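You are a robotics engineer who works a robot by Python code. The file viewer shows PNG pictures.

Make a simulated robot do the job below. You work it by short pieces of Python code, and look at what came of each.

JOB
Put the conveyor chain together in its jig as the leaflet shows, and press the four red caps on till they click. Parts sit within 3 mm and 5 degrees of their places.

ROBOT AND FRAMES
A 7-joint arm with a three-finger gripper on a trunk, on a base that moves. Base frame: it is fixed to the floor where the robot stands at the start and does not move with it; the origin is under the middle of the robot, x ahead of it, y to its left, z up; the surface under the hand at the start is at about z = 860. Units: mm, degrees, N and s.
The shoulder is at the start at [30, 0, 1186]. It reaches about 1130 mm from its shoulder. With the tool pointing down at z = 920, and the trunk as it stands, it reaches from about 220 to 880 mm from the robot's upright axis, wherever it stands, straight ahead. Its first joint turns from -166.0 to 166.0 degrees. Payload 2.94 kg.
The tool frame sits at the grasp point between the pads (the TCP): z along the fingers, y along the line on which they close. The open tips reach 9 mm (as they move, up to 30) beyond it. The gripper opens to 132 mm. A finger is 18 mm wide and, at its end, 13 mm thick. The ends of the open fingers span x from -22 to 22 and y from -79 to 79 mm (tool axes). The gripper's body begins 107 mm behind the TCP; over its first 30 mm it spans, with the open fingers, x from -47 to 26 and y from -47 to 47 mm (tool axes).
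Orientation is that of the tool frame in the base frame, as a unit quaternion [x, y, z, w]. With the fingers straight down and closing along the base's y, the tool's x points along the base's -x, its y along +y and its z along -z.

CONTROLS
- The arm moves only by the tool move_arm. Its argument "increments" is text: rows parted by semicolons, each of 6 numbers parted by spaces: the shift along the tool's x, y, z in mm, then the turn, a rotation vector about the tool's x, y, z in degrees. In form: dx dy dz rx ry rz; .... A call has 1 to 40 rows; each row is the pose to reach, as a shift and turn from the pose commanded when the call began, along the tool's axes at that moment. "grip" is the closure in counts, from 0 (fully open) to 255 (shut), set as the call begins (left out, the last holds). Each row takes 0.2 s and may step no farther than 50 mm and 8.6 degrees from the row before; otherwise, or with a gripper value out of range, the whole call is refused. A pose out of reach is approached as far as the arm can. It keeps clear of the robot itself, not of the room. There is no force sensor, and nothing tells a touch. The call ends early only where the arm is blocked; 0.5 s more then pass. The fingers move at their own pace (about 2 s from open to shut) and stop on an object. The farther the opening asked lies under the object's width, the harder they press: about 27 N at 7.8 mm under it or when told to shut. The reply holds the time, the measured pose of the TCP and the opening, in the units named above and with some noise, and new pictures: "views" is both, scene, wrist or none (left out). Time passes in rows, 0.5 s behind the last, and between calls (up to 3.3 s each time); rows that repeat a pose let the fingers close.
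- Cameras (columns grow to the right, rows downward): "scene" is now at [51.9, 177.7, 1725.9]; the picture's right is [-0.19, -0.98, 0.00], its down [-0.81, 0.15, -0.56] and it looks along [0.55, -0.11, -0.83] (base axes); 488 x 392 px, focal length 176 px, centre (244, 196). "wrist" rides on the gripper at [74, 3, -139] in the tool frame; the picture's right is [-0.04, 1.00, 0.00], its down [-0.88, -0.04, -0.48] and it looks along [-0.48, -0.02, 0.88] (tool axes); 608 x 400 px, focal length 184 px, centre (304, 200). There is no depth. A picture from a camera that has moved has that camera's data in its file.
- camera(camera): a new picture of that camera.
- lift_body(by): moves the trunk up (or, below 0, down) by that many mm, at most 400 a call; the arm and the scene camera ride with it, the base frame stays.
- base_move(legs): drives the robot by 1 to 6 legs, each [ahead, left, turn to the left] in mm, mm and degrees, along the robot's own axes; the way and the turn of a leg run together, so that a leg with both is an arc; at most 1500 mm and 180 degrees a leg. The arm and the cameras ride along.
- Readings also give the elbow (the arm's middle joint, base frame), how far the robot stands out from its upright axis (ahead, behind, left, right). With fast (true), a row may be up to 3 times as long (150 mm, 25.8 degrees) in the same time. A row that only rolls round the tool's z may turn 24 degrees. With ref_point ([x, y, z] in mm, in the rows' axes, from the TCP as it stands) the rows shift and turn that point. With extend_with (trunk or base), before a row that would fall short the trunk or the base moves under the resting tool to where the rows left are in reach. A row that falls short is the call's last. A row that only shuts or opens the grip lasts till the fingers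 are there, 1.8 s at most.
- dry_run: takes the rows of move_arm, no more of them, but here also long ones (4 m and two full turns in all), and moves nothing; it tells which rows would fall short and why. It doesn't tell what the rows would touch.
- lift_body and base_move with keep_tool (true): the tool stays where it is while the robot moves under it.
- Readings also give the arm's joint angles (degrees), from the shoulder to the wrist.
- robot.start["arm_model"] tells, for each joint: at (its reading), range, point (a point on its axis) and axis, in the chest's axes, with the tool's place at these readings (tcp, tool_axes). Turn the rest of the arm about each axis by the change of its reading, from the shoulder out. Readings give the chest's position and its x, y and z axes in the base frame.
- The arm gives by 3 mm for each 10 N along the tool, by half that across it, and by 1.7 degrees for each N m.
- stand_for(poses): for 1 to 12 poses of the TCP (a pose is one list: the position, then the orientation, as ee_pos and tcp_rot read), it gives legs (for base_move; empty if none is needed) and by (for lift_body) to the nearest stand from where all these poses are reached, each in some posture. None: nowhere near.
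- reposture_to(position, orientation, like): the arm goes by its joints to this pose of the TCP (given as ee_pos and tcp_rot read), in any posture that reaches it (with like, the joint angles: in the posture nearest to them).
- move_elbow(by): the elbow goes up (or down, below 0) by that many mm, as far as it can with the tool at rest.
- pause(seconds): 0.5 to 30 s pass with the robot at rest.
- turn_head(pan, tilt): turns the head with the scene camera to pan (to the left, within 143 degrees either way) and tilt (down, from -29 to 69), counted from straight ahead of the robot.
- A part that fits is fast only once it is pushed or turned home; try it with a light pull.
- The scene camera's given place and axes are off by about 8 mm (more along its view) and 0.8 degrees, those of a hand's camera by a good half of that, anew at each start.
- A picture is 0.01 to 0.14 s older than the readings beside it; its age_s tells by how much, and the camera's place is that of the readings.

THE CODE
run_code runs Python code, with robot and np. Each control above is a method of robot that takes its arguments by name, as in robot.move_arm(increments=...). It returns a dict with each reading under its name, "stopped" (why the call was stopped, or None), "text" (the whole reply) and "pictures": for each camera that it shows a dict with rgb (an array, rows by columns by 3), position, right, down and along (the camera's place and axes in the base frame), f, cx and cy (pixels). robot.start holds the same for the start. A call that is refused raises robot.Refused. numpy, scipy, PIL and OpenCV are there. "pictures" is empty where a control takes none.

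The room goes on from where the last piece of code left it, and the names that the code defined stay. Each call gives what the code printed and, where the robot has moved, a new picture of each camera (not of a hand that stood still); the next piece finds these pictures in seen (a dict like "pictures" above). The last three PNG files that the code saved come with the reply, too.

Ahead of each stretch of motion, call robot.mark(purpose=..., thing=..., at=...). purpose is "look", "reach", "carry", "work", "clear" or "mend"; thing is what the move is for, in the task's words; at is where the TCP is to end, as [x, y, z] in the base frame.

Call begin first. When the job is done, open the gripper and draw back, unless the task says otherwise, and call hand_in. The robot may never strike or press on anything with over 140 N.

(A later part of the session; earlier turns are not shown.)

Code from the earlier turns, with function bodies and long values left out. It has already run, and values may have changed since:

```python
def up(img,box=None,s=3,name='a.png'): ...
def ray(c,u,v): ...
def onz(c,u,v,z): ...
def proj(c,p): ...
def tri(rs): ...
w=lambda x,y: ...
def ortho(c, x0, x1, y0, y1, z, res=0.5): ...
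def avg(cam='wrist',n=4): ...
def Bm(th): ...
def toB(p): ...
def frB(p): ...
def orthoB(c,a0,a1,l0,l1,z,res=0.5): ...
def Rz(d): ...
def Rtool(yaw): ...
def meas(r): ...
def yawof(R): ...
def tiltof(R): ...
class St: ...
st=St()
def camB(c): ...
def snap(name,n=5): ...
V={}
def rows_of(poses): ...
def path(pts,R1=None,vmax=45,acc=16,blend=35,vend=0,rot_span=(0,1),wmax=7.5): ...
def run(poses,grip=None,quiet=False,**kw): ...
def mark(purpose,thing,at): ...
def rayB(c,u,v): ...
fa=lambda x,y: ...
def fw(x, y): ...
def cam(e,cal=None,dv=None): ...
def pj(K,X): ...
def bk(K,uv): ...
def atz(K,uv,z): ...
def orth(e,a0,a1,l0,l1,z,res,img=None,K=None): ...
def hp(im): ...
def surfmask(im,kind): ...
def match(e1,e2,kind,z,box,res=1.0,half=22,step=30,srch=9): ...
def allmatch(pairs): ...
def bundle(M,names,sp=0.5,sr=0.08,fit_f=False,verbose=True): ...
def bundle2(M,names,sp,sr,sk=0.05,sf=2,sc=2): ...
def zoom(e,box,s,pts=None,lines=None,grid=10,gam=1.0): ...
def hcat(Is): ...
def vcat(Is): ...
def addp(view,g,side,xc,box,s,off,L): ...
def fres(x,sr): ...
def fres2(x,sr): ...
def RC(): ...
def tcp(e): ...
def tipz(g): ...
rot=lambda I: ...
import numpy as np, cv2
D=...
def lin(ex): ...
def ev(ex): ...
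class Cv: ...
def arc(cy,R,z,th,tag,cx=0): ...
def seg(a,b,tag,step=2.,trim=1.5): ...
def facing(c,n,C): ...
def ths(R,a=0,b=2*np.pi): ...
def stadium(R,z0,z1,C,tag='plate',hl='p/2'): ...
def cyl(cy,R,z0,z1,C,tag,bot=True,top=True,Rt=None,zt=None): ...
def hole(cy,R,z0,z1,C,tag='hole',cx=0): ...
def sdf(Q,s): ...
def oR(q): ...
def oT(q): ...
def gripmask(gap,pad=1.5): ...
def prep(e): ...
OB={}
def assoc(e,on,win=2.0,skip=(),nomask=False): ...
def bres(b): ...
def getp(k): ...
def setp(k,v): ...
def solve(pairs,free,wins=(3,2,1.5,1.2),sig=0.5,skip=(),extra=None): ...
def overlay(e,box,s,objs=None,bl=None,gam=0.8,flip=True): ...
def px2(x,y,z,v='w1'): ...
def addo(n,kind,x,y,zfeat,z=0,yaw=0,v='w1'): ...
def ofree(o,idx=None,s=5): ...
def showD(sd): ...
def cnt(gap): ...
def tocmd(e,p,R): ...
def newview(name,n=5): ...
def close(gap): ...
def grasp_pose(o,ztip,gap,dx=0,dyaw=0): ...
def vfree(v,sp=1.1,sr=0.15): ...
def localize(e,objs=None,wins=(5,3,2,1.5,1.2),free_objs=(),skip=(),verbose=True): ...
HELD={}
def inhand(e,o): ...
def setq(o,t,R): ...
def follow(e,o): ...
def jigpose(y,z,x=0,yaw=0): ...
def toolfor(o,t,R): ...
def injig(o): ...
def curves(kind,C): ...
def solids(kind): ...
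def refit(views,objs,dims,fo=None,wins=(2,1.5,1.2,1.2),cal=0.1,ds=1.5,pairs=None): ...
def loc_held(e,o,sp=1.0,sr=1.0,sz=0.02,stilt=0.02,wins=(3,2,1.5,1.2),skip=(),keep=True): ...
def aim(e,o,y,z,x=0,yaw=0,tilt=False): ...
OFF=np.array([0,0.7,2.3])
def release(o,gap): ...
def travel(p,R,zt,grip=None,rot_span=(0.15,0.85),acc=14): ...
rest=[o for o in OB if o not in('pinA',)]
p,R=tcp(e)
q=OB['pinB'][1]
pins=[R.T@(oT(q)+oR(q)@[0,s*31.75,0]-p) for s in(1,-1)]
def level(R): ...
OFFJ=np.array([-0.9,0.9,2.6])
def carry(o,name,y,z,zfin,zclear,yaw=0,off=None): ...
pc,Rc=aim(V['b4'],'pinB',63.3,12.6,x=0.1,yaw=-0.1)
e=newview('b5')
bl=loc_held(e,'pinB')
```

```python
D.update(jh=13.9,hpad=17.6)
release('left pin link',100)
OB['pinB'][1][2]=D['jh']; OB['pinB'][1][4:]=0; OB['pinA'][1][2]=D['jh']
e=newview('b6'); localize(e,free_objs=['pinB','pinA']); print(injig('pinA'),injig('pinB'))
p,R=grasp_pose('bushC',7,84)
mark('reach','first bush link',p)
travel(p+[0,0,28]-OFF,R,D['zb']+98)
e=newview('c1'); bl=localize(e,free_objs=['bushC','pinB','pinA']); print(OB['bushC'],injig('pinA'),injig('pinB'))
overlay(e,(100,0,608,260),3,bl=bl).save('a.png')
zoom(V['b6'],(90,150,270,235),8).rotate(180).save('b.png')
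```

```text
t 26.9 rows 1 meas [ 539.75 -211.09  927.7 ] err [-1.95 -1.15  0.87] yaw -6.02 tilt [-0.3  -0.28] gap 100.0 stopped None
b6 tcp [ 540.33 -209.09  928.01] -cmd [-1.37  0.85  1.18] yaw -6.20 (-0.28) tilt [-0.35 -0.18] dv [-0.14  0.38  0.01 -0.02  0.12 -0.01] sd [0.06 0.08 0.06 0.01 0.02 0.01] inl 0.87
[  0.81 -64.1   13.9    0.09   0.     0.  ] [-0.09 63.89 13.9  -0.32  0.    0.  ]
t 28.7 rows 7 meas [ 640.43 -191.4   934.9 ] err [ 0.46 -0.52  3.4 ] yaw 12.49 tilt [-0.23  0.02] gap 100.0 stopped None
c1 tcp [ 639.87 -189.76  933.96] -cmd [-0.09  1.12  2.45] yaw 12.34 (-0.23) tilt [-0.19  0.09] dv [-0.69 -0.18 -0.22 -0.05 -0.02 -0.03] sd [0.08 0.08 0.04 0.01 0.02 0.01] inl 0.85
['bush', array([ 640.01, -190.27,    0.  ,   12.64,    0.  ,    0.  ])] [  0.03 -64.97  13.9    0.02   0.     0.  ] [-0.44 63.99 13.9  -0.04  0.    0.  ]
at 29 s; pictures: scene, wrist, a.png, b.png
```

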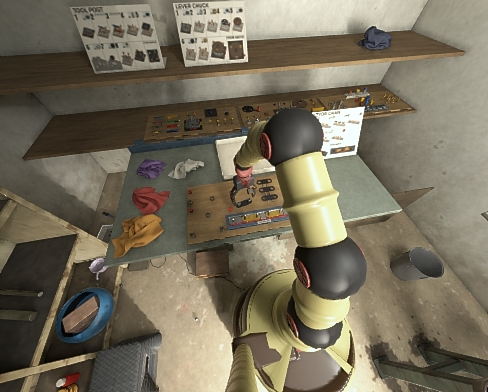

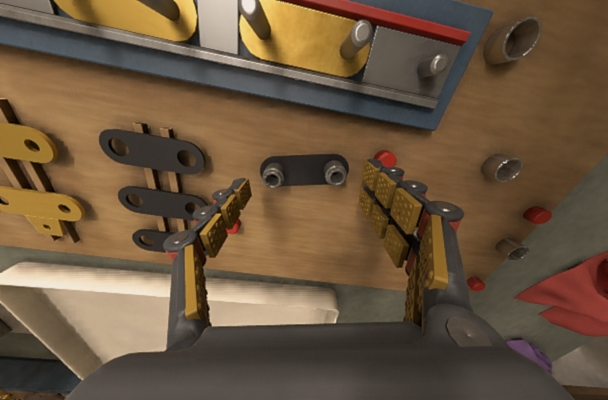

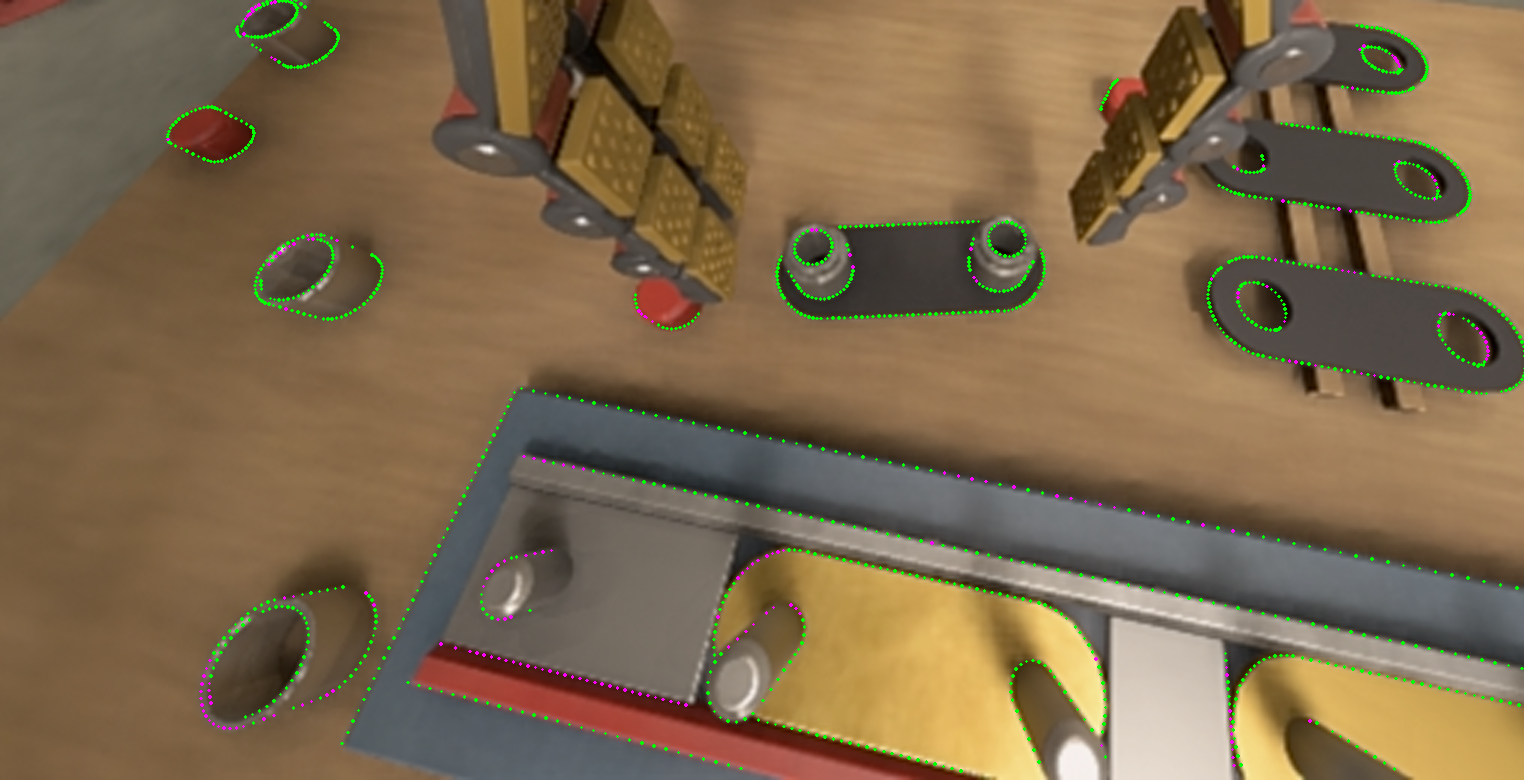

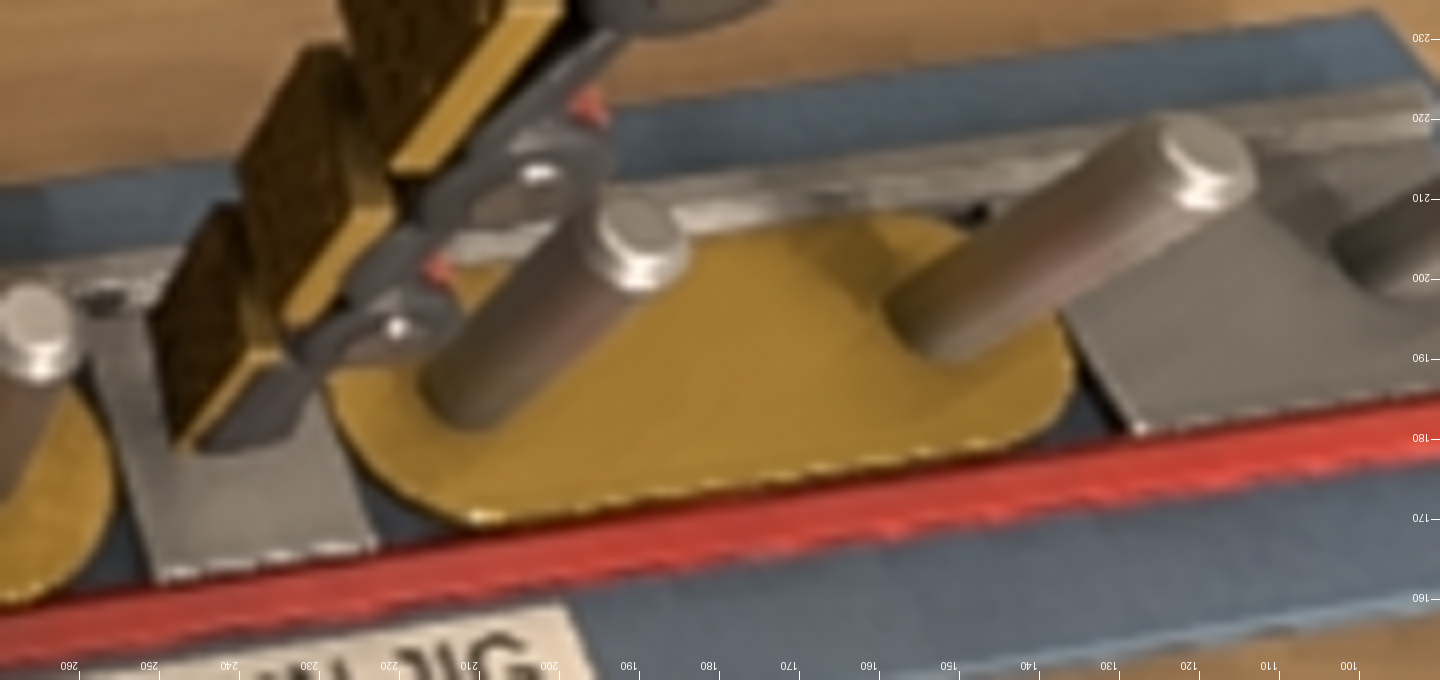

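```python
for n in('w1','a1','a2','a3','a8'): V[n]['objs']=[o for o in OB if o not in('pinA','pinB')]
V['b1']['objs']=[o for o in OB if o not in('pinB',)]
ALLD=[k for k in D if k not in('p','rack','rl','rs','tabh','rth','hb','rt')]
free_extra=None
bl=refit(['w1','a1','a2','a3','a8','b1','b6','c1'],list(OB),ALLD,ds=1.0); print(injig('pinA'),injig('pinB'),OB['jig'])
def descend(e,p,R,up=15,vmax=20):
    pc,Rc=tocmd(e,p,R); return run(path([pc+[0,0,up],pc],Rz(yawof(Rc)-yawof(st.R))@st.R,vmax=vmax,acc=9,blend=8))
p,R=grasp_pose('bushC',7,84)
descend(V['c1'],p,R,20)
close(76); e=newview('c2'); bl=localize(e,free_objs=['bushC']); HELD['bushC']=inhand(e,'bushC'); print(HELD['bushC'][0],OB['bushC'][1][3]-yawof(tcp(e)[1]))
overlay(e,(220,120,400,240),7,bl=bl).save('a.png')
```

```text
Ry 16.79(0.03)  ty 4.30(0.07)  rp 5.89(0.03)  hp 45.02(0.17)  Rd 16.72(0.02)  td 3.58(0.05)  rb 10.69(0.03)  rbi 6.07(0.03)  ht 26.02(0.07)  rh 8.73(0.04)  ryh 5.39(0.06)  rr 12.57(0.03)  rri 10.80(0.03)  hr 17.48(0.05)  rc 9.46(0.04)  hc 12.15(0.09)  jw 41.83(0.03)  jl 194.50(0.09)  jh 13.24(0.09)  ri 17.92(0.03)  ro 24.98(0.02)  hri 20.44(0.12)  hpad 16.34(0.11)  py0 14.17(0.09)  py1 112.43(0.18)  rj 5.93(0.05)  hj 37.55(0.12)  zb 872.99(0.38)  tabw 16.11(0.17)  tabl 43.83(0.18)
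cal [-0.41  0.42 -0.21]
w1 [ 572.99 -228.47 1194.97] [0.09 0.78 0.07] -0.11 [0.01 0.02] [ 0.57 -0.98 -0.6  -0.03 -0.11 -0.09]
a1 [ 613.31 -621.46 1170.96] [1.31 0.54 0.96] 0.06 [0.11 0.1 ] [ 0.55  1.14  0.41  0.07 -0.02 -0.03]
a2 [ 609.66 -608.61  966.6 ] [ 0.16 -0.41  1.6 ] -0.01 [0.11 0.28] [ 0.07 -0.06  0.03 -0.04  0.04  0.02]
a3 [ 628.03 -603.83  915.48] [0.91 1.35 2.08] 0.08 [-0.18  0.29] [ 0.08 -0.04 -0.83 -0.11  0.07  0.03]
a8 [ 540.25 -336.78  946.18] [-0.6   0.57  2.77] -0.13 [-0.12  0.14] [-0.98  0.15  0.69  0.03  0.11  0.05]
b1 [ 751.66 -127.31  955.24] [-0.36  2.33  2.17] 0.10 [-0.16 -0.13] [ 0.22  0.36  0.89  0.08 -0.14 -0.05]
b6 [ 540.55 -209.28  927.69] [-1.16  0.66  0.86] -0.27 [-0.27 -0.16] [-0.13  0.15 -0.4  -0.    0.03  0.  ]
c1 [ 640.04 -190.07  933.85] [0.08 0.82 2.34] -0.21 [-0.14  0.12] [-0.62 -0.6  -0.39 -0.01 -0.07 -0.  ]
[  0.36 -63.43  13.9    0.1    0.     0.  ] [-0.37 63.75 13.9  -0.22  0.    0.  ] ['jig', array([ 535.12, -272.39,    0.  ,    0.19,    0.  ,    0.  ])]
t 30.1 rows 4 meas [ 639.27 -192.79  905.7 ] err [-0.88 -1.45  2.08] yaw 12.85 tilt [-0.35 -0.09] gap 100.0 stopped None
t 31.9 rows 1 meas [ 639.21 -192.66  906.2 ] err [-0.94 -1.32  2.58] yaw 12.96 tilt [-0.01 -0.11] gap 84.2 stopped None
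c2 tcp [ 639.3  -190.33  905.79] -cmd [-0.84  1.01  2.17] yaw 12.87 (0.08) tilt [0.01 0.03] dv [ 0.26  0.06  0.17 -0.03  0.03 -0.  ] sd [0.05 0.05 0.03 0.01 0.02 0.01] inl 0.85
[-0.97  0.63 32.81] -0.1909178915074854
at 32 s; pictures: scene, wrist, a.png
```

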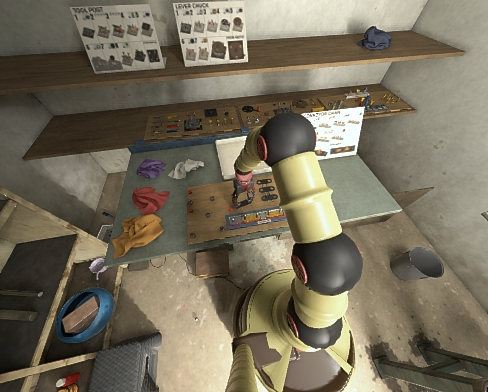

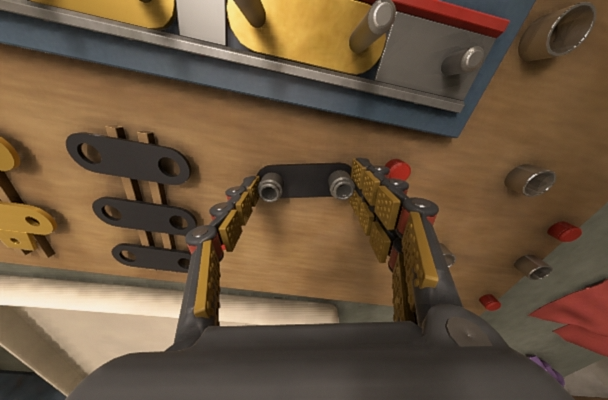

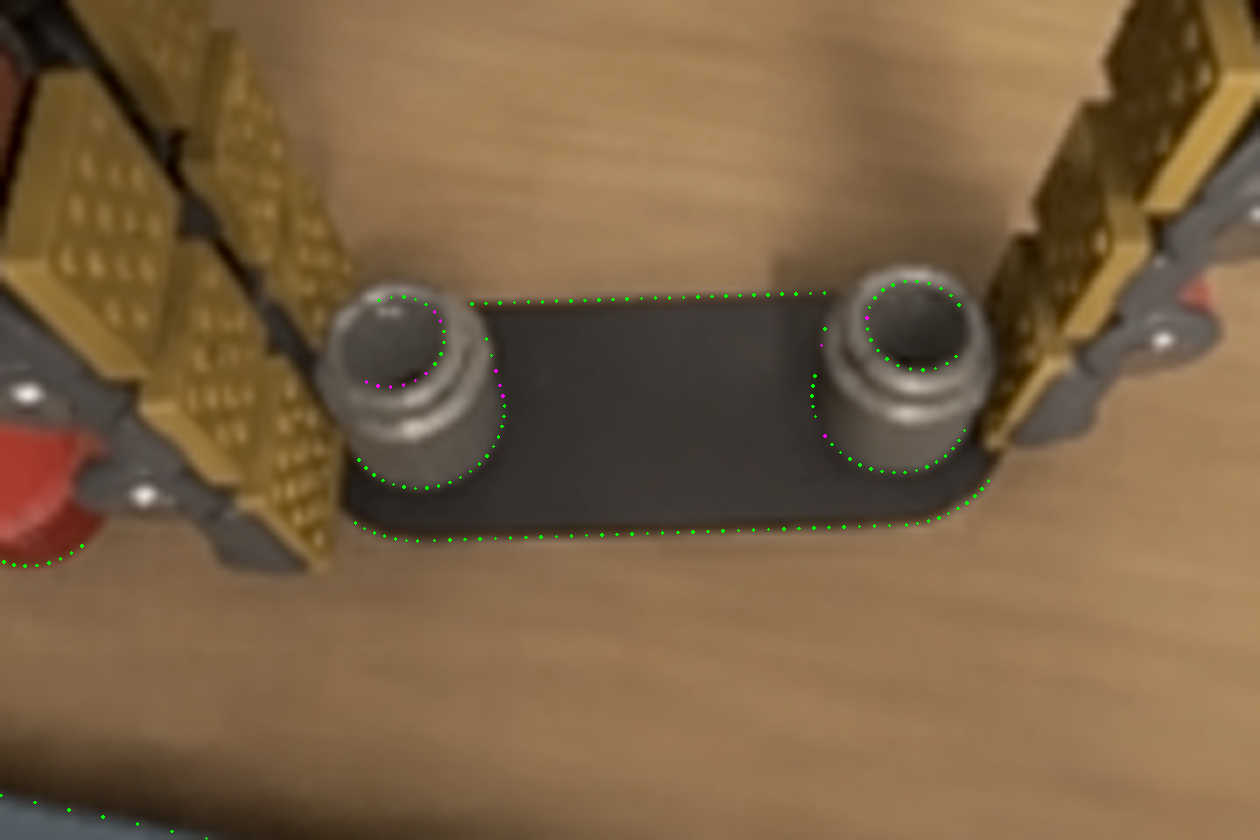

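```python
D['jh']=13.5; OB['pinA'][1][2]=OB['pinB'][1][2]=13.5
def pinxy():
    j=OB['jig'][1]; out=[np.array([0,-158.75])]
    for o in('pinA','pinB'):
        q=OB[o][1]
        for s in(-1,1): out.append((oR(j).T@(oT(q)+oR(q)@[0,s*31.75,0]-oT(j)))[:2])
    return np.array(out+[[0,158.75]])
def pairaim(i):
    P_=pinxy(); a,b=P_[i],P_[i+1]; m=(a+b)/2
    return dict(y=m[1],x=m[0],yaw=-np.degrees(np.arctan2(b[0]-a[0],b[1]-a[1])))
print(pinxy(),pairaim(4))
OFFJ=np.array([-0.9,0.7,2.1])
carry('bushC','first bush link',127,64,17.5,72)
e=newview('c3'); bl=loc_held(e,'bushC')
overlay(e,(150,90,470,250),4.5,bl=bl).save('a.png')
```

```text
[[   0.   -158.75]
 [   0.42  -95.18]
 [   0.31  -31.68]
 [  -0.5    32.  ]
 [  -0.25   95.5 ]
 [   0.    158.75]] {'y': np.float64(127.12499518183546), 'x': np.float64(-0.12386356687065933), 'yaw': np.float64(-0.22440544656371697)}
t 34.1 rows 8 meas [ 532.31 -147.35  970.7 ] err [-2.34 -0.63  3.01] yaw 0.59 tilt [-0.09  0.13] gap 84.2 stopped None
c3 tcp [ 533.38 -146.02  970.09] -cmd [-1.27  0.7   2.4 ] yaw 0.57 (0.19) tilt [-0.1   0.09] dv [ 1.34  0.44 -0.68 -0.08  0.06 -0.04] sd [0.1  0.09 0.07 0.01 0.02 0.01] inl 0.87
  held bushC in tool [-1.05  0.59 32.81] change [-0.09 -0.04 -0.  ] [ 0.   -0.    0.02] in jig [ -0.34 127.02  64.3    0.21   0.07   0.11] inl 0.88
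at 34 s; pictures: scene, wrist, a.png
```

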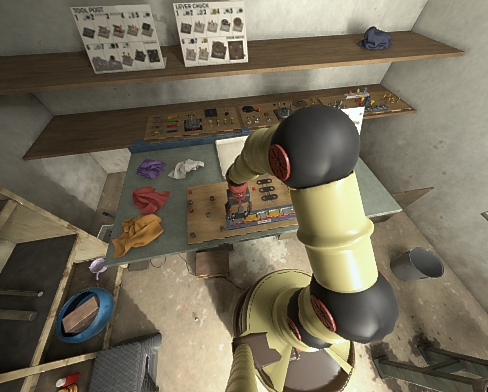

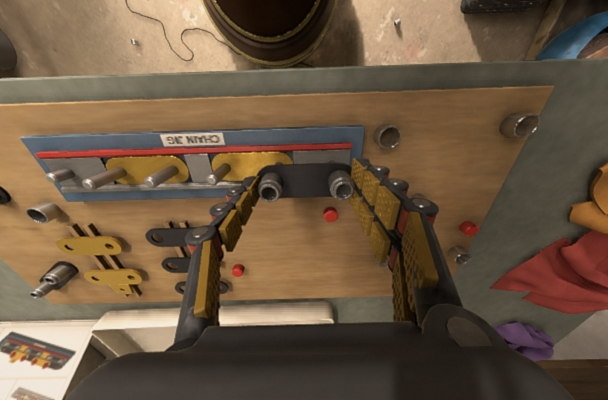

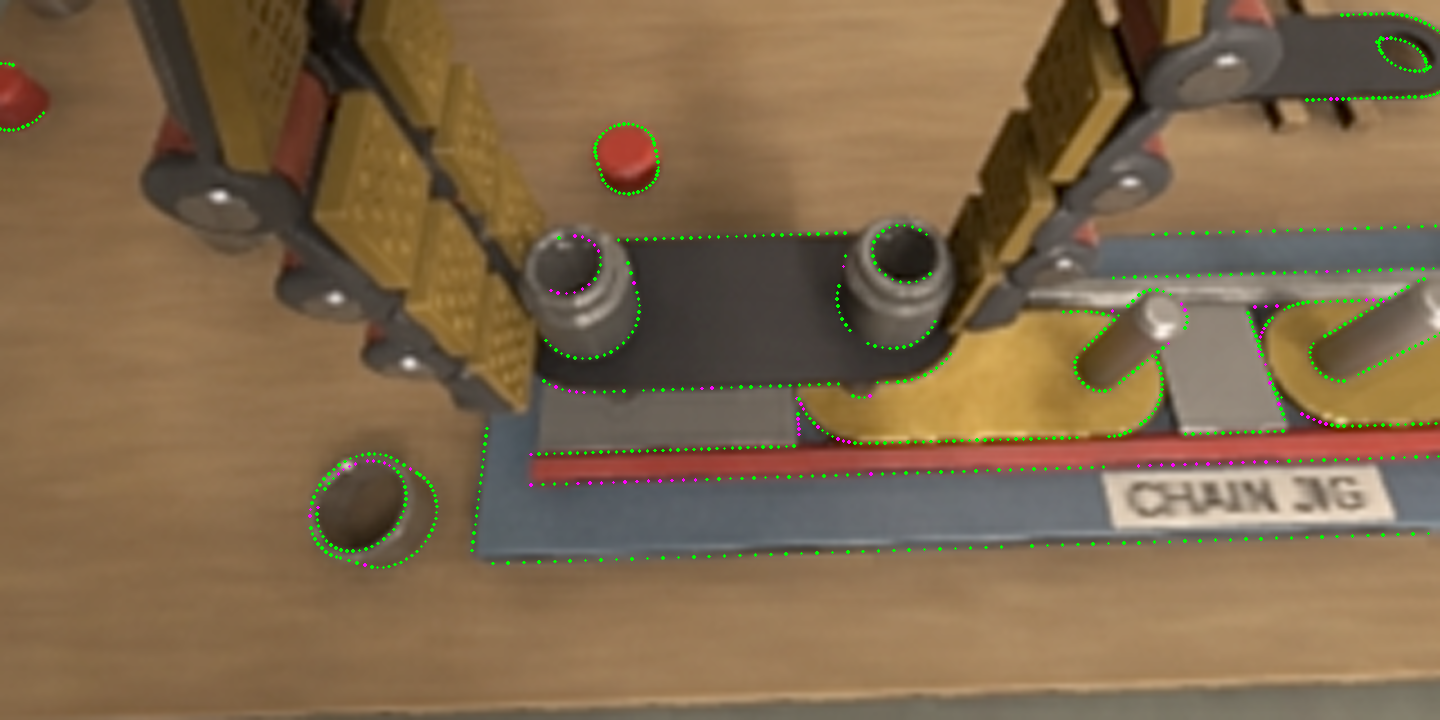

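```python
def lower(e,o,z,vmax=6,acc=4,first=None,**a):
    pc,Rc=aim(e,o,z=z,**a); pts=[pc]
    if first is not None and st.p[2]-pc[2]>first+1: pts=[[pc[0],pc[1],st.p[2]-first],pc]
    return run(path(pts,Rc,vmax=vmax,acc=acc,blend=2,rot_span=(0,0.5)))
def ok_free(e,o,z,th0,tol=1.6):
    return abs(injig(o)[2]-z)<tol and np.linalg.norm(HELD[o][0]-th0)<0.7
th0=HELD['bushC'][0].copy()
lower(V['c3'],'bushC',53,vmax=4,acc=3,first=3,**pairaim(4))
e=newview('c4'); bl=loc_held(e,'bushC')
if ok_free(e,'bushC',53,th0):
    lower(e,'bushC',17,vmax=6,acc=3,**pairaim(4))
    e=newview('c5'); bl=loc_held(e,'bushC')
overlay(e,(150,90,470,250),4.5,bl=bl).save('a.png')
```

```text
t 35.4 rows 5 meas [ 532.93 -146.83  958.7 ] err [-1.93 -0.23  2.31] yaw 0.01 tilt [-0.11  0.02] gap 84.2 stopped None
c4 tcp [ 533.91 -145.71  958.52] -cmd [-0.94  0.9   2.13] yaw 0.07 (0.12) tilt [-0.14  0.04] dv [-0.13  0.39 -0.3  -0.07  0.06  0.02] sd [0.09 0.09 0.07 0.01 0.02 0.01] inl 0.85
  held bushC in tool [-1.01  0.58 32.81] change [ 0.04 -0.01  0.  ] [ 0.   -0.    0.07] in jig [  0.14 127.28  52.72  -0.22   0.02   0.15] inl 0.86
t 37.3 rows 8 meas [ 532.51 -147.1   924.3 ] err [-2.09 -0.34  3.63] yaw 0.12 tilt [-0.11  0.02] gap 84.2 stopped None
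c5 tcp [ 533.96 -146.07  923.53] -cmd [-0.63  0.7   2.86] yaw 0.11 (0.17) tilt [-0.04  0.03] dv [ 0.78 -0.19  0.38  0.04 -0.04 -0.01] sd [0.07 0.07 0.06 0.01 0.02 0.01] inl 0.83
  held bushC in tool [-1.04  0.65 32.81] change [-0.03  0.07  0.  ] [ 0.   -0.    0.08] in jig [  0.27 126.99  17.73  -0.09   0.01   0.05] inl 0.87
at 37 s; pictures: scene, wrist, a.png
```

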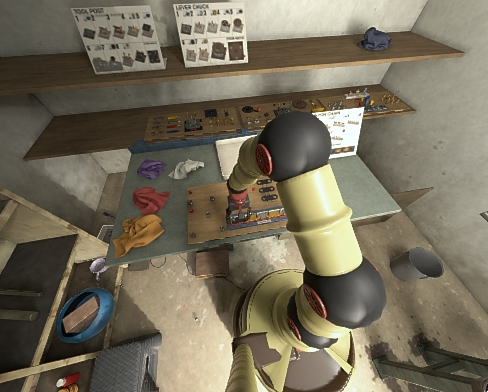

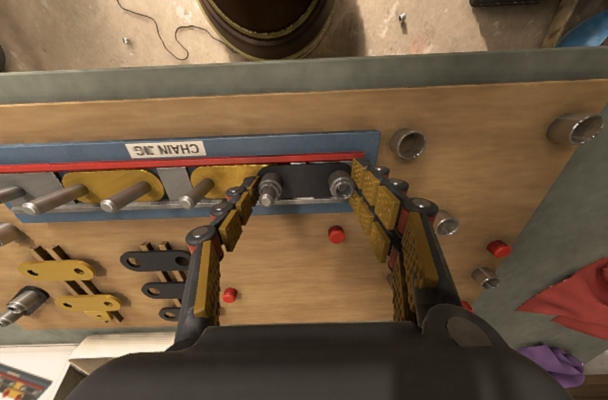

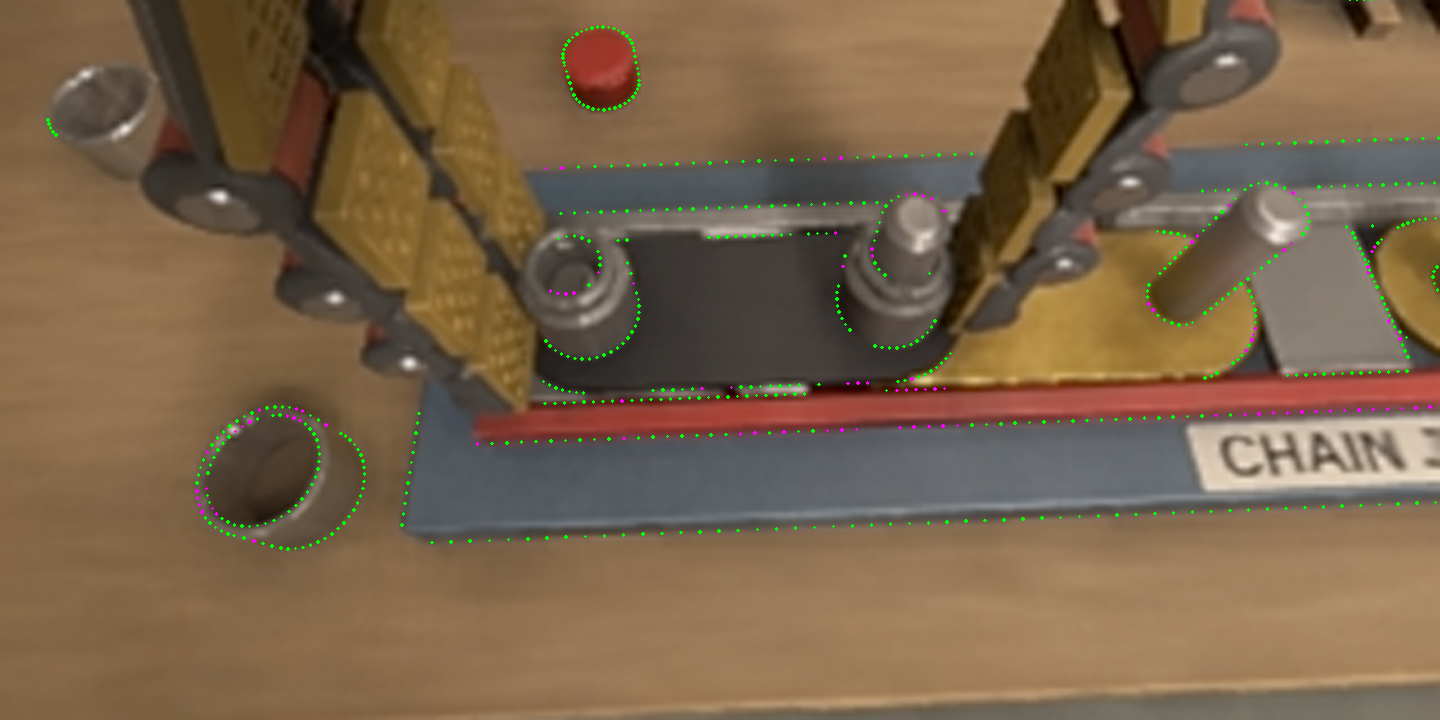

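```python
def settle(o,z):
    OB[o][1][2]=z; OB[o][1][4:]=0; HELD.pop(o,None)
release('first bush link',97); settle('bushC',17.6)
p,R=grasp_pose('bushB',8.5,84,-1)
mark('reach','second bush link',p)
travel(p+[0,0,26]-np.array([0.5,0.3,2]),R,D['zb']+100)
e=newview('d1'); bl=localize(e,free_objs=['bushB','tab','outer']); print(OB['bushB'],OB['tab'])
overlay(e,(100,0,608,260),3,bl=bl).save('a.png')
```

```text
t 38.3 rows 1 meas [ 533.06 -147.63  920.8 ] err [-1.54 -0.86  0.13] yaw -0.11 tilt [-0.11  0.02] gap 97.2 stopped None
t 42.5 rows 16 meas [ 731.67 -598.97  931.7 ] err [-1.61 -1.25  0.24] yaw 35.45 tilt [-0.13  0.1 ] gap 97.2 stopped None
d1 tcp [ 732.78 -598.08  931.21] -cmd [-0.51 -0.37 -0.25] yaw 35.38 (-0.06) tilt [0.03 0.11] dv [ 0.89 -0.38 -0.59 -0.05 -0.05 -0.08] sd [0.21 0.1  0.18 0.03 0.05 0.02] inl 0.90
['bush', array([ 734.23, -596.96,    0.  ,   35.27,    0.  ,    0.  ])] ['tab', array([ 731.43, -486.68,    7.49,   -0.03,    0.  ,    0.  ])]
at 43 s; pictures: scene, wrist, a.png
```

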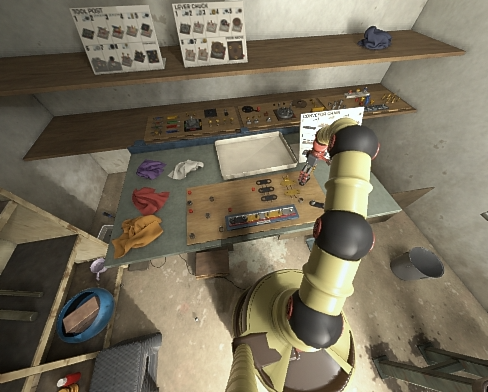

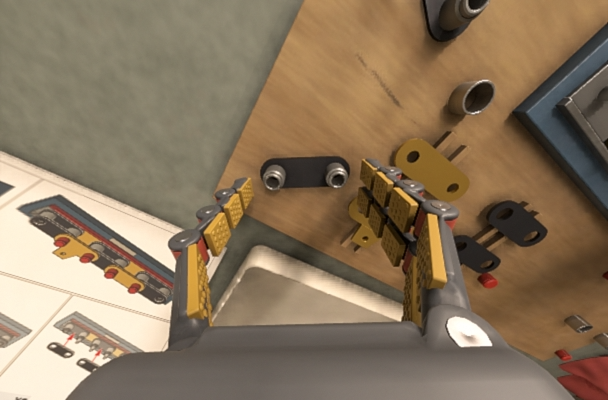

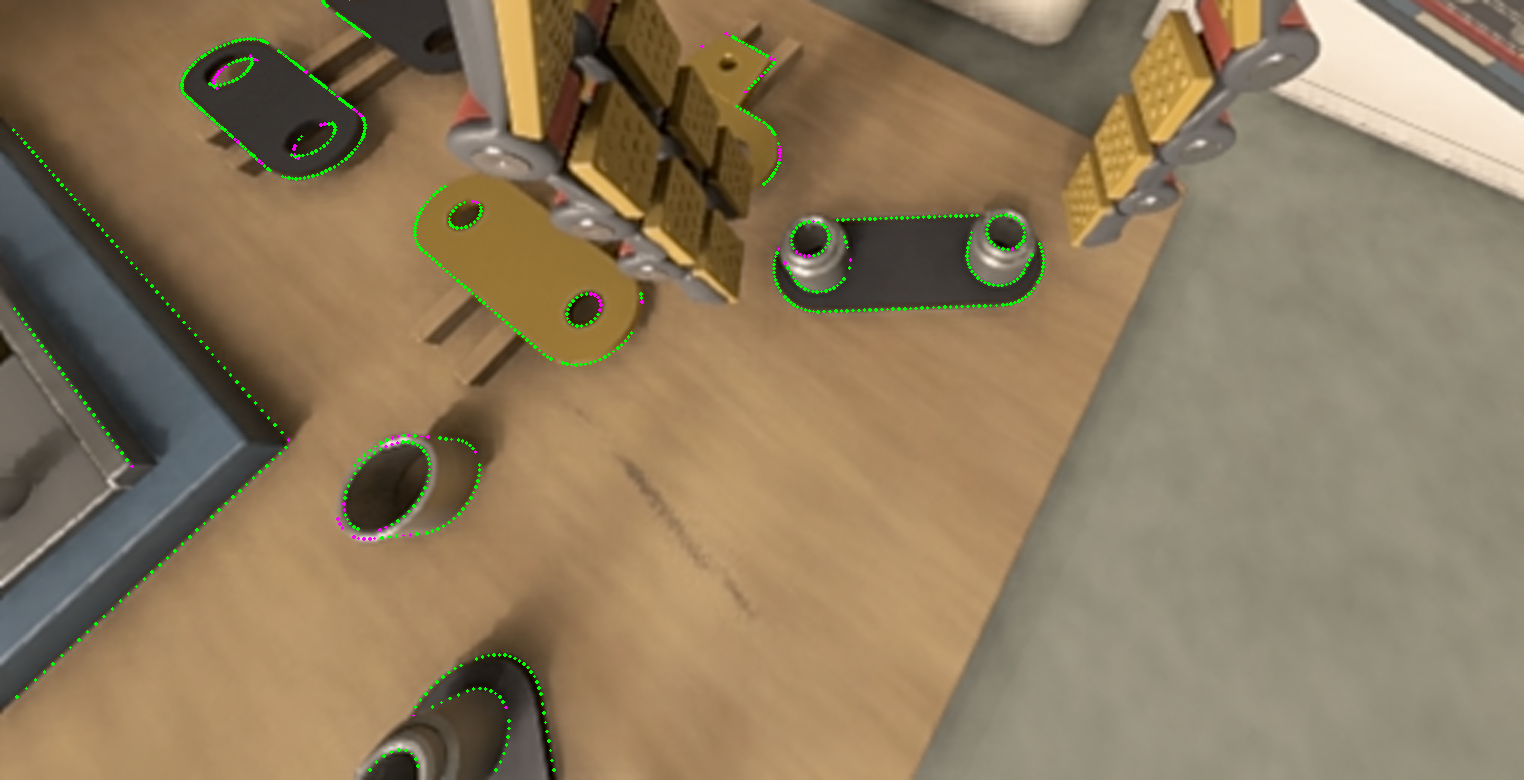

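```python
p,R=grasp_pose('bushB',8.5,84,-1)
descend(V['d1'],p,R,16)
close(76); e=newview('d2'); bl=localize(e,free_objs=['bushB']); HELD['bushB']=inhand(e,'bushB'); print(HELD['bushB'][0],OB['bushB'][1][3]-yawof(tcp(e)[1]))
overlay(e,(220,120,400,240),5,bl=bl).save('a.png')
zoom(V['d1'],(0,170,200,390),6,grid=0).rotate(180).save('b.png')
```

```text
t 43.6 rows 4 meas [ 731.2  -597.08  910.4 ] err [-2.72  0.08  2.69] yaw 35.45 tilt [-0.14  0.21] gap 97.2 stopped None
t 45.2 rows 1 meas [ 731.   -596.48  910.9 ] err [-2.92  0.69  3.19] yaw 35.45 tilt [-0.14  0.21] gap 83.5 stopped None
d2 tcp [ 732.72 -596.36  910.22] -cmd [-1.21  0.81  2.51] yaw 35.38 (0.06) tilt [-0.02  0.11] dv [ 1.37  0.13 -0.02 -0.08 -0.11 -0.01] sd [0.16 0.09 0.15 0.03 0.04 0.02] inl 0.87
[-0.58  0.73 37.24] -0.0493464352415387
at 45 s; pictures: scene, wrist, a.png, b.png
```

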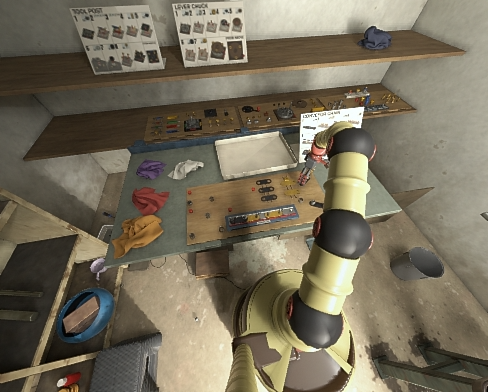

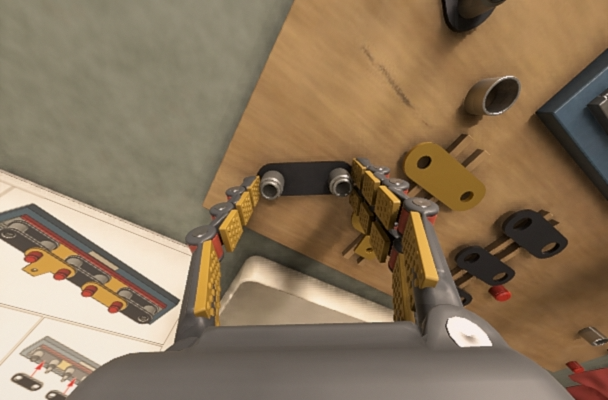

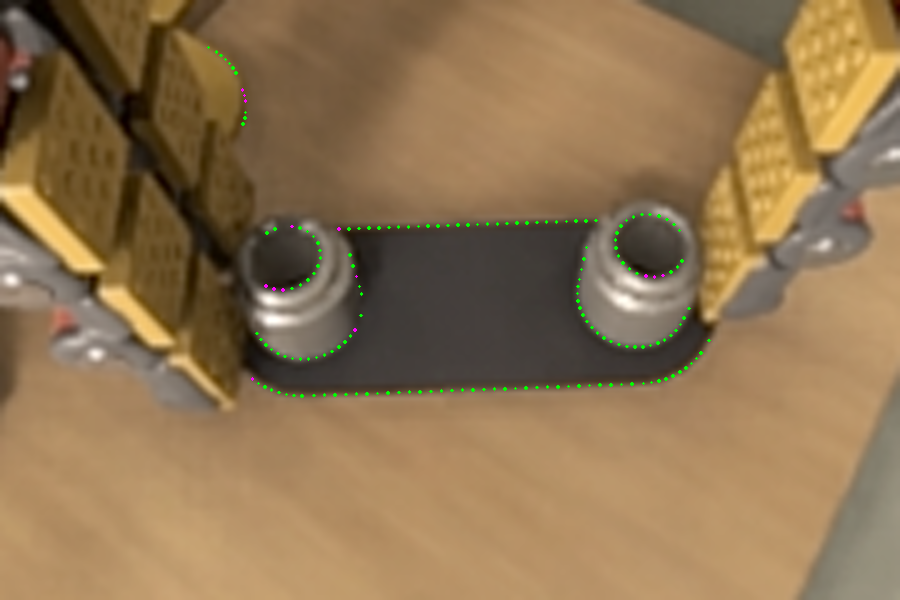

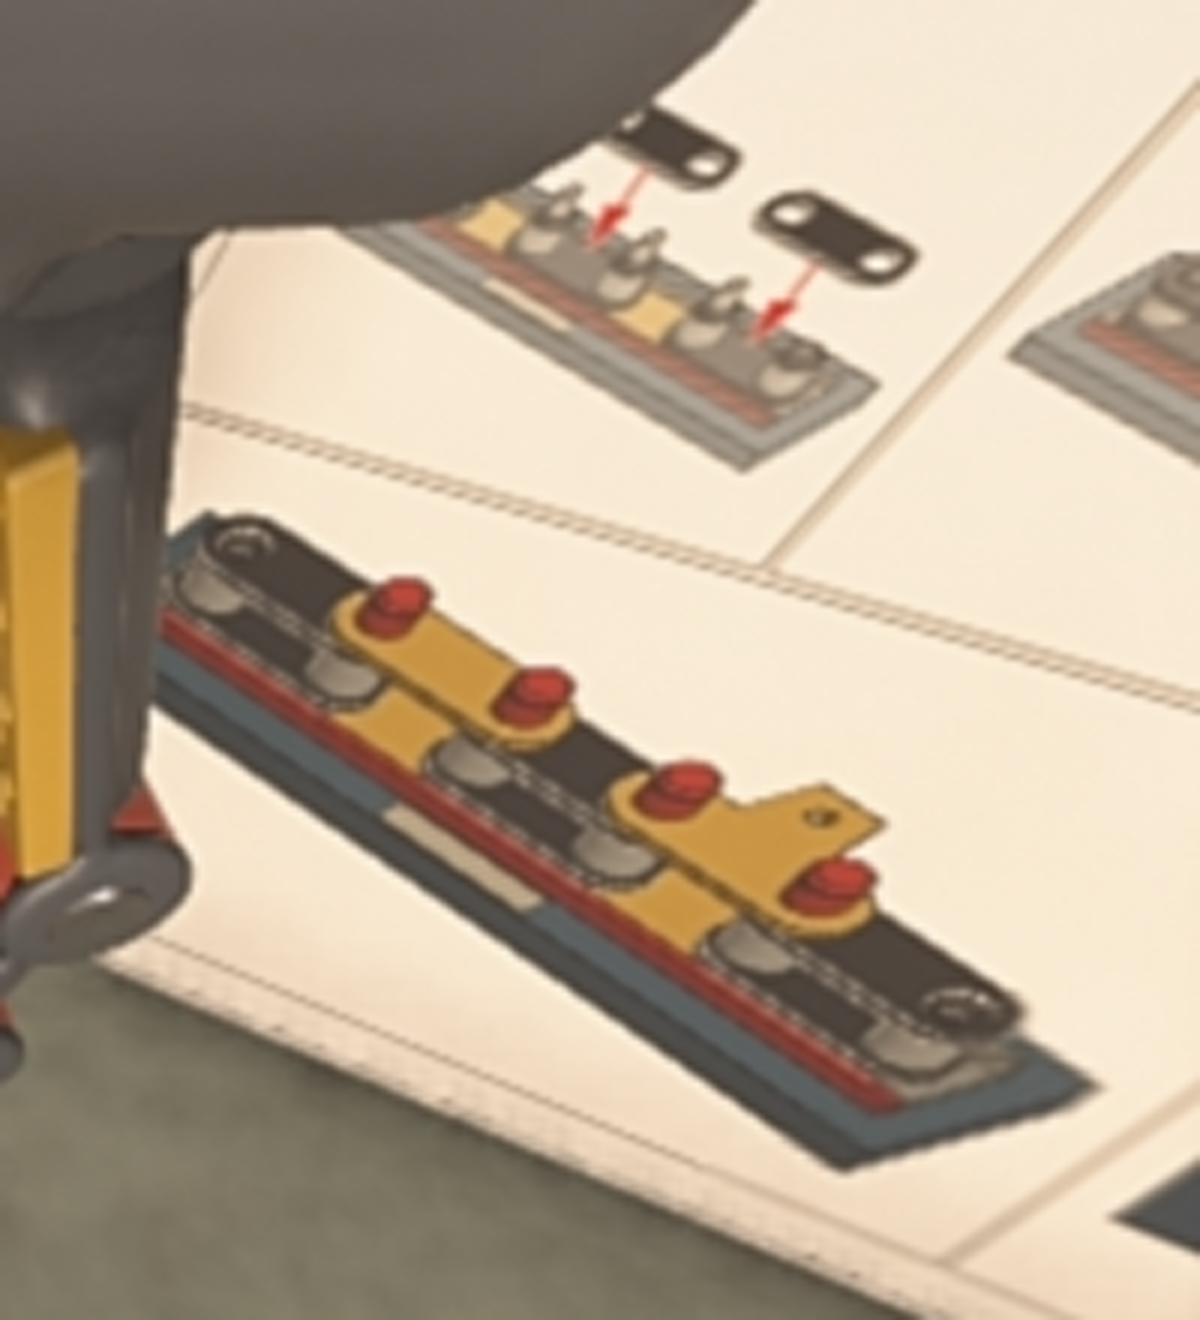

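```python
OFFJ=np.array([-0.8,0.6,1.9])
def aim(e,o,y,z,x=0,yaw=0,g=0.5):
    t,R=jigpose(y,z,x,yaw); th,Rh=HELD[o]; pa,Ra=tcp(e); pc,Rc=e['cmd']
    Rp=Ra@Rh; dy=np.degrees(np.arctan2(R[1,0]-R[0,1],R[0,0]+R[1,1])-np.arctan2(Rp[1,0]-Rp[0,1],Rp[0,0]+Rp[1,1])); Rt=Rz(dy)@Ra
    gg=np.array([g,g,0.15]); off=gg*(pa-pc)+(1-gg)*OFFJ
    return t-Rt@th-off, Rz(yawof(Rt)-g*(yawof(Ra)-yawof(Rc))-yawof(Rc))@Rc
carry('bushB','second bush link',0,64,17.5,78)
e=newview('d3'); bl=loc_held(e,'bushB')
bl2=localize(e,[o for o in e['objs'] if o!='bushB'],free_objs=['pinA','pinB']); print(pinxy(),pairaim(2))
overlay(e,(150,90,470,250),4.5,bl=bl).save('a.png')
```

```text
t 49.2 rows 14 meas [ 533.99 -274.49  974.7 ] err [-1.36 -0.77  2.38] yaw 0.48 tilt [-0.09  0.13] gap 83.5 stopped None
d3 tcp [ 534.51 -273.43  975.05] -cmd [-0.83  0.28  2.73] yaw 0.38 (0.14) tilt [-0.08  0.09] dv [-0.76 -0.52  1.56 -0.09 -0.02 -0.06] sd [0.08 0.09 0.06 0.01 0.02 0.01] inl 0.93
  held bushB in tool [-0.65  0.59 37.24] change [-0.07 -0.13 -0.  ] [ 0.   -0.    0.06] in jig [-0.02 -0.39 64.83  0.2  -0.01  0.12] inl 0.91
d3 tcp [ 534.58 -273.56  975.08] -cmd [-0.77  0.16  2.76] yaw 0.39 (0.15) tilt [-0.1   0.11] dv [-0.65 -0.7   1.61 -0.07 -0.   -0.05] sd [0.08 0.1  0.06 0.01 0.02 0.01] inl 0.93
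[[   0.   -158.75]
 [   0.65  -95.57]
 [   0.73  -32.07]
 [  -0.1    31.48]
 [   0.14   94.98]
 [   0.    158.75]] {'y': np.float64(-0.29487013551028696), 'x': np.float64(0.31225017992756476), 'yaw': np.float64(0.748006050524533)}
at 49 s; pictures: scene, wrist, a.png
```

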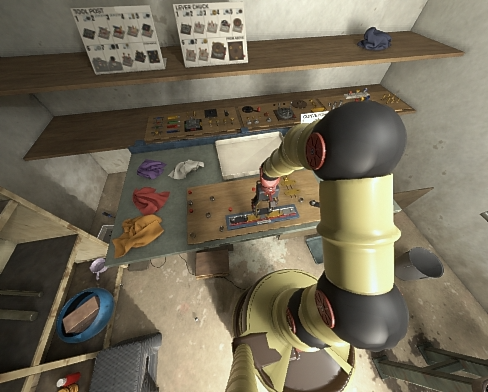

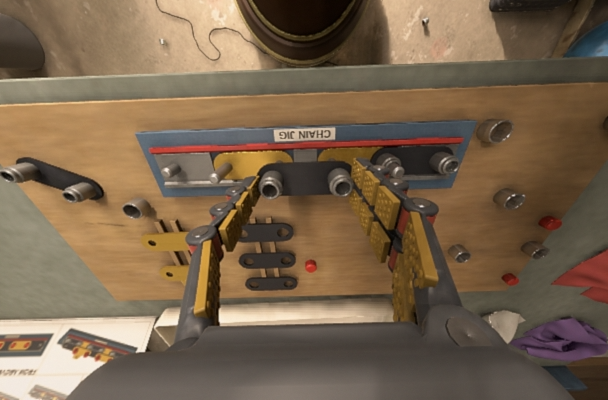

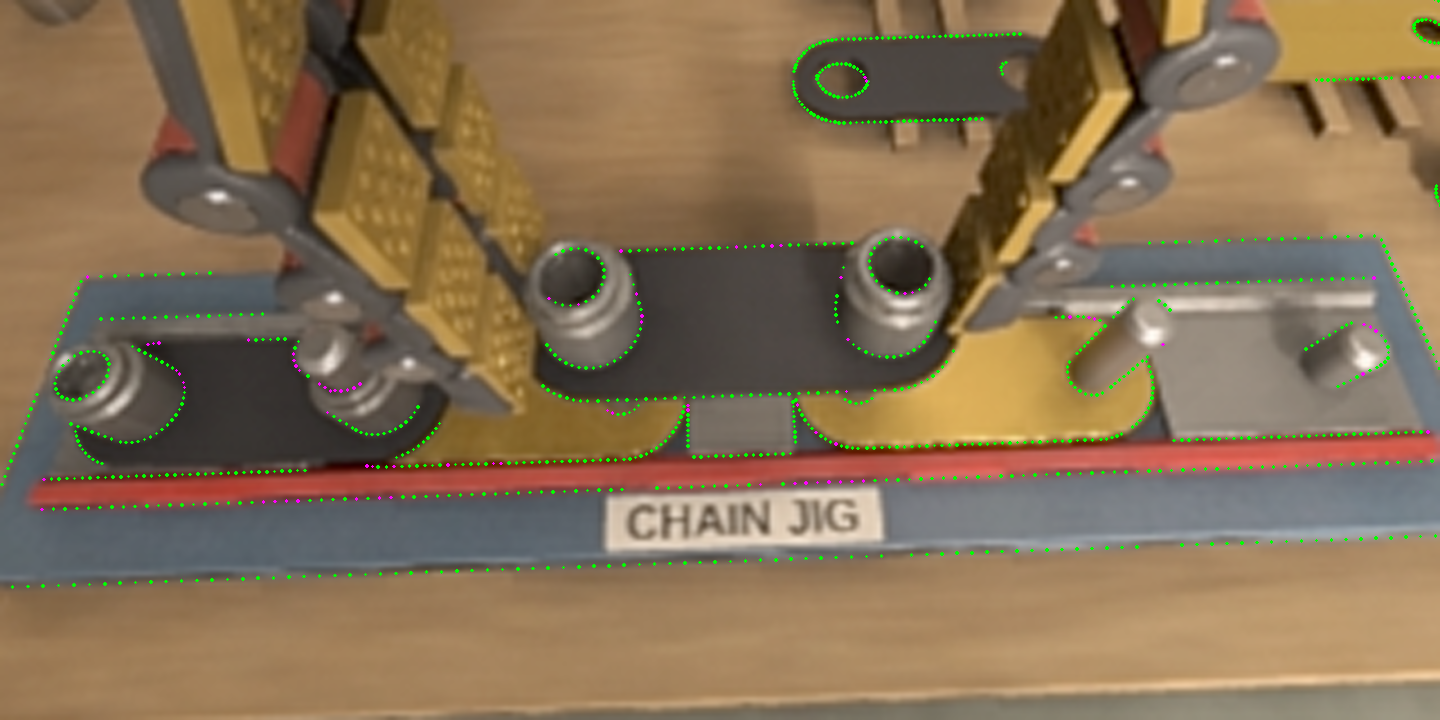

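```python
def ok_free(e,o,z,th0,tol=2.2):
    return injig(o)[2]-z<tol and np.linalg.norm(HELD[o][0]-th0)<0.8
th0=HELD['bushB'][0].copy(); A=dict(x=0.2,y=-0.15,yaw=0.55)
lower(V['d3'],'bushB',52,vmax=4,acc=3,first=3,**A)
e=newview('d4'); bl=loc_held(e,'bushB')
if ok_free(e,'bushB',52,th0):
    lower(e,'bushB',17,vmax=8,acc=4,**A)
    e=newview('d5'); bl=loc_held(e,'bushB')
overlay(e,(150,90,470,250),4.5,bl=bl).save('a.png')
```

```text
t 50.5 rows 5 meas [ 534.71 -273.69  962.1 ] err [-0.82 -0.11  1.91] yaw 0.37 tilt [-0.34  0.06] gap 83.5 stopped None
d4 tcp [ 535.25 -273.47  962.19] -cmd [-0.28  0.11  1.99] yaw 0.40 (-0.26) tilt [-0.22  0.09] dv [ 0.55 -0.56 -0.22 -0.03  0.   -0.07] sd [0.07 0.09 0.06 0.01 0.02 0.01] inl 0.93
  held bushB in tool [-0.6   0.6  37.24] change [0.05 0.01 0.  ] [ 0.   -0.   -0.01] in jig [ 0.58 -0.42 51.96  0.21 -0.01  0.26] inl 0.92
t 52.1 rows 7 meas [ 534.84 -275.34  928.8 ] err [-0.57 -1.78  3.49] yaw 0.82 tilt [-0.23  0.04] gap 83.5 stopped None
d5 tcp [ 534.93 -273.68  928.  ] -cmd [-0.49 -0.12  2.69] yaw 0.88 (0.01) tilt [-0.16  0.03] dv [-0.46  0.25  0.81 -0.02  0.08 -0.04] sd [0.05 0.08 0.05 0.01 0.02 0.01] inl 0.89
  held bushB in tool [-0.72  0.67 37.24] change [-0.12  0.06 -0.  ] [-0.    0.   -0.01] in jig [ 0.41 -0.6  17.78  0.68 -0.07  0.2 ] inl 0.83
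at 52 s; pictures: scene, wrist, a.png
```

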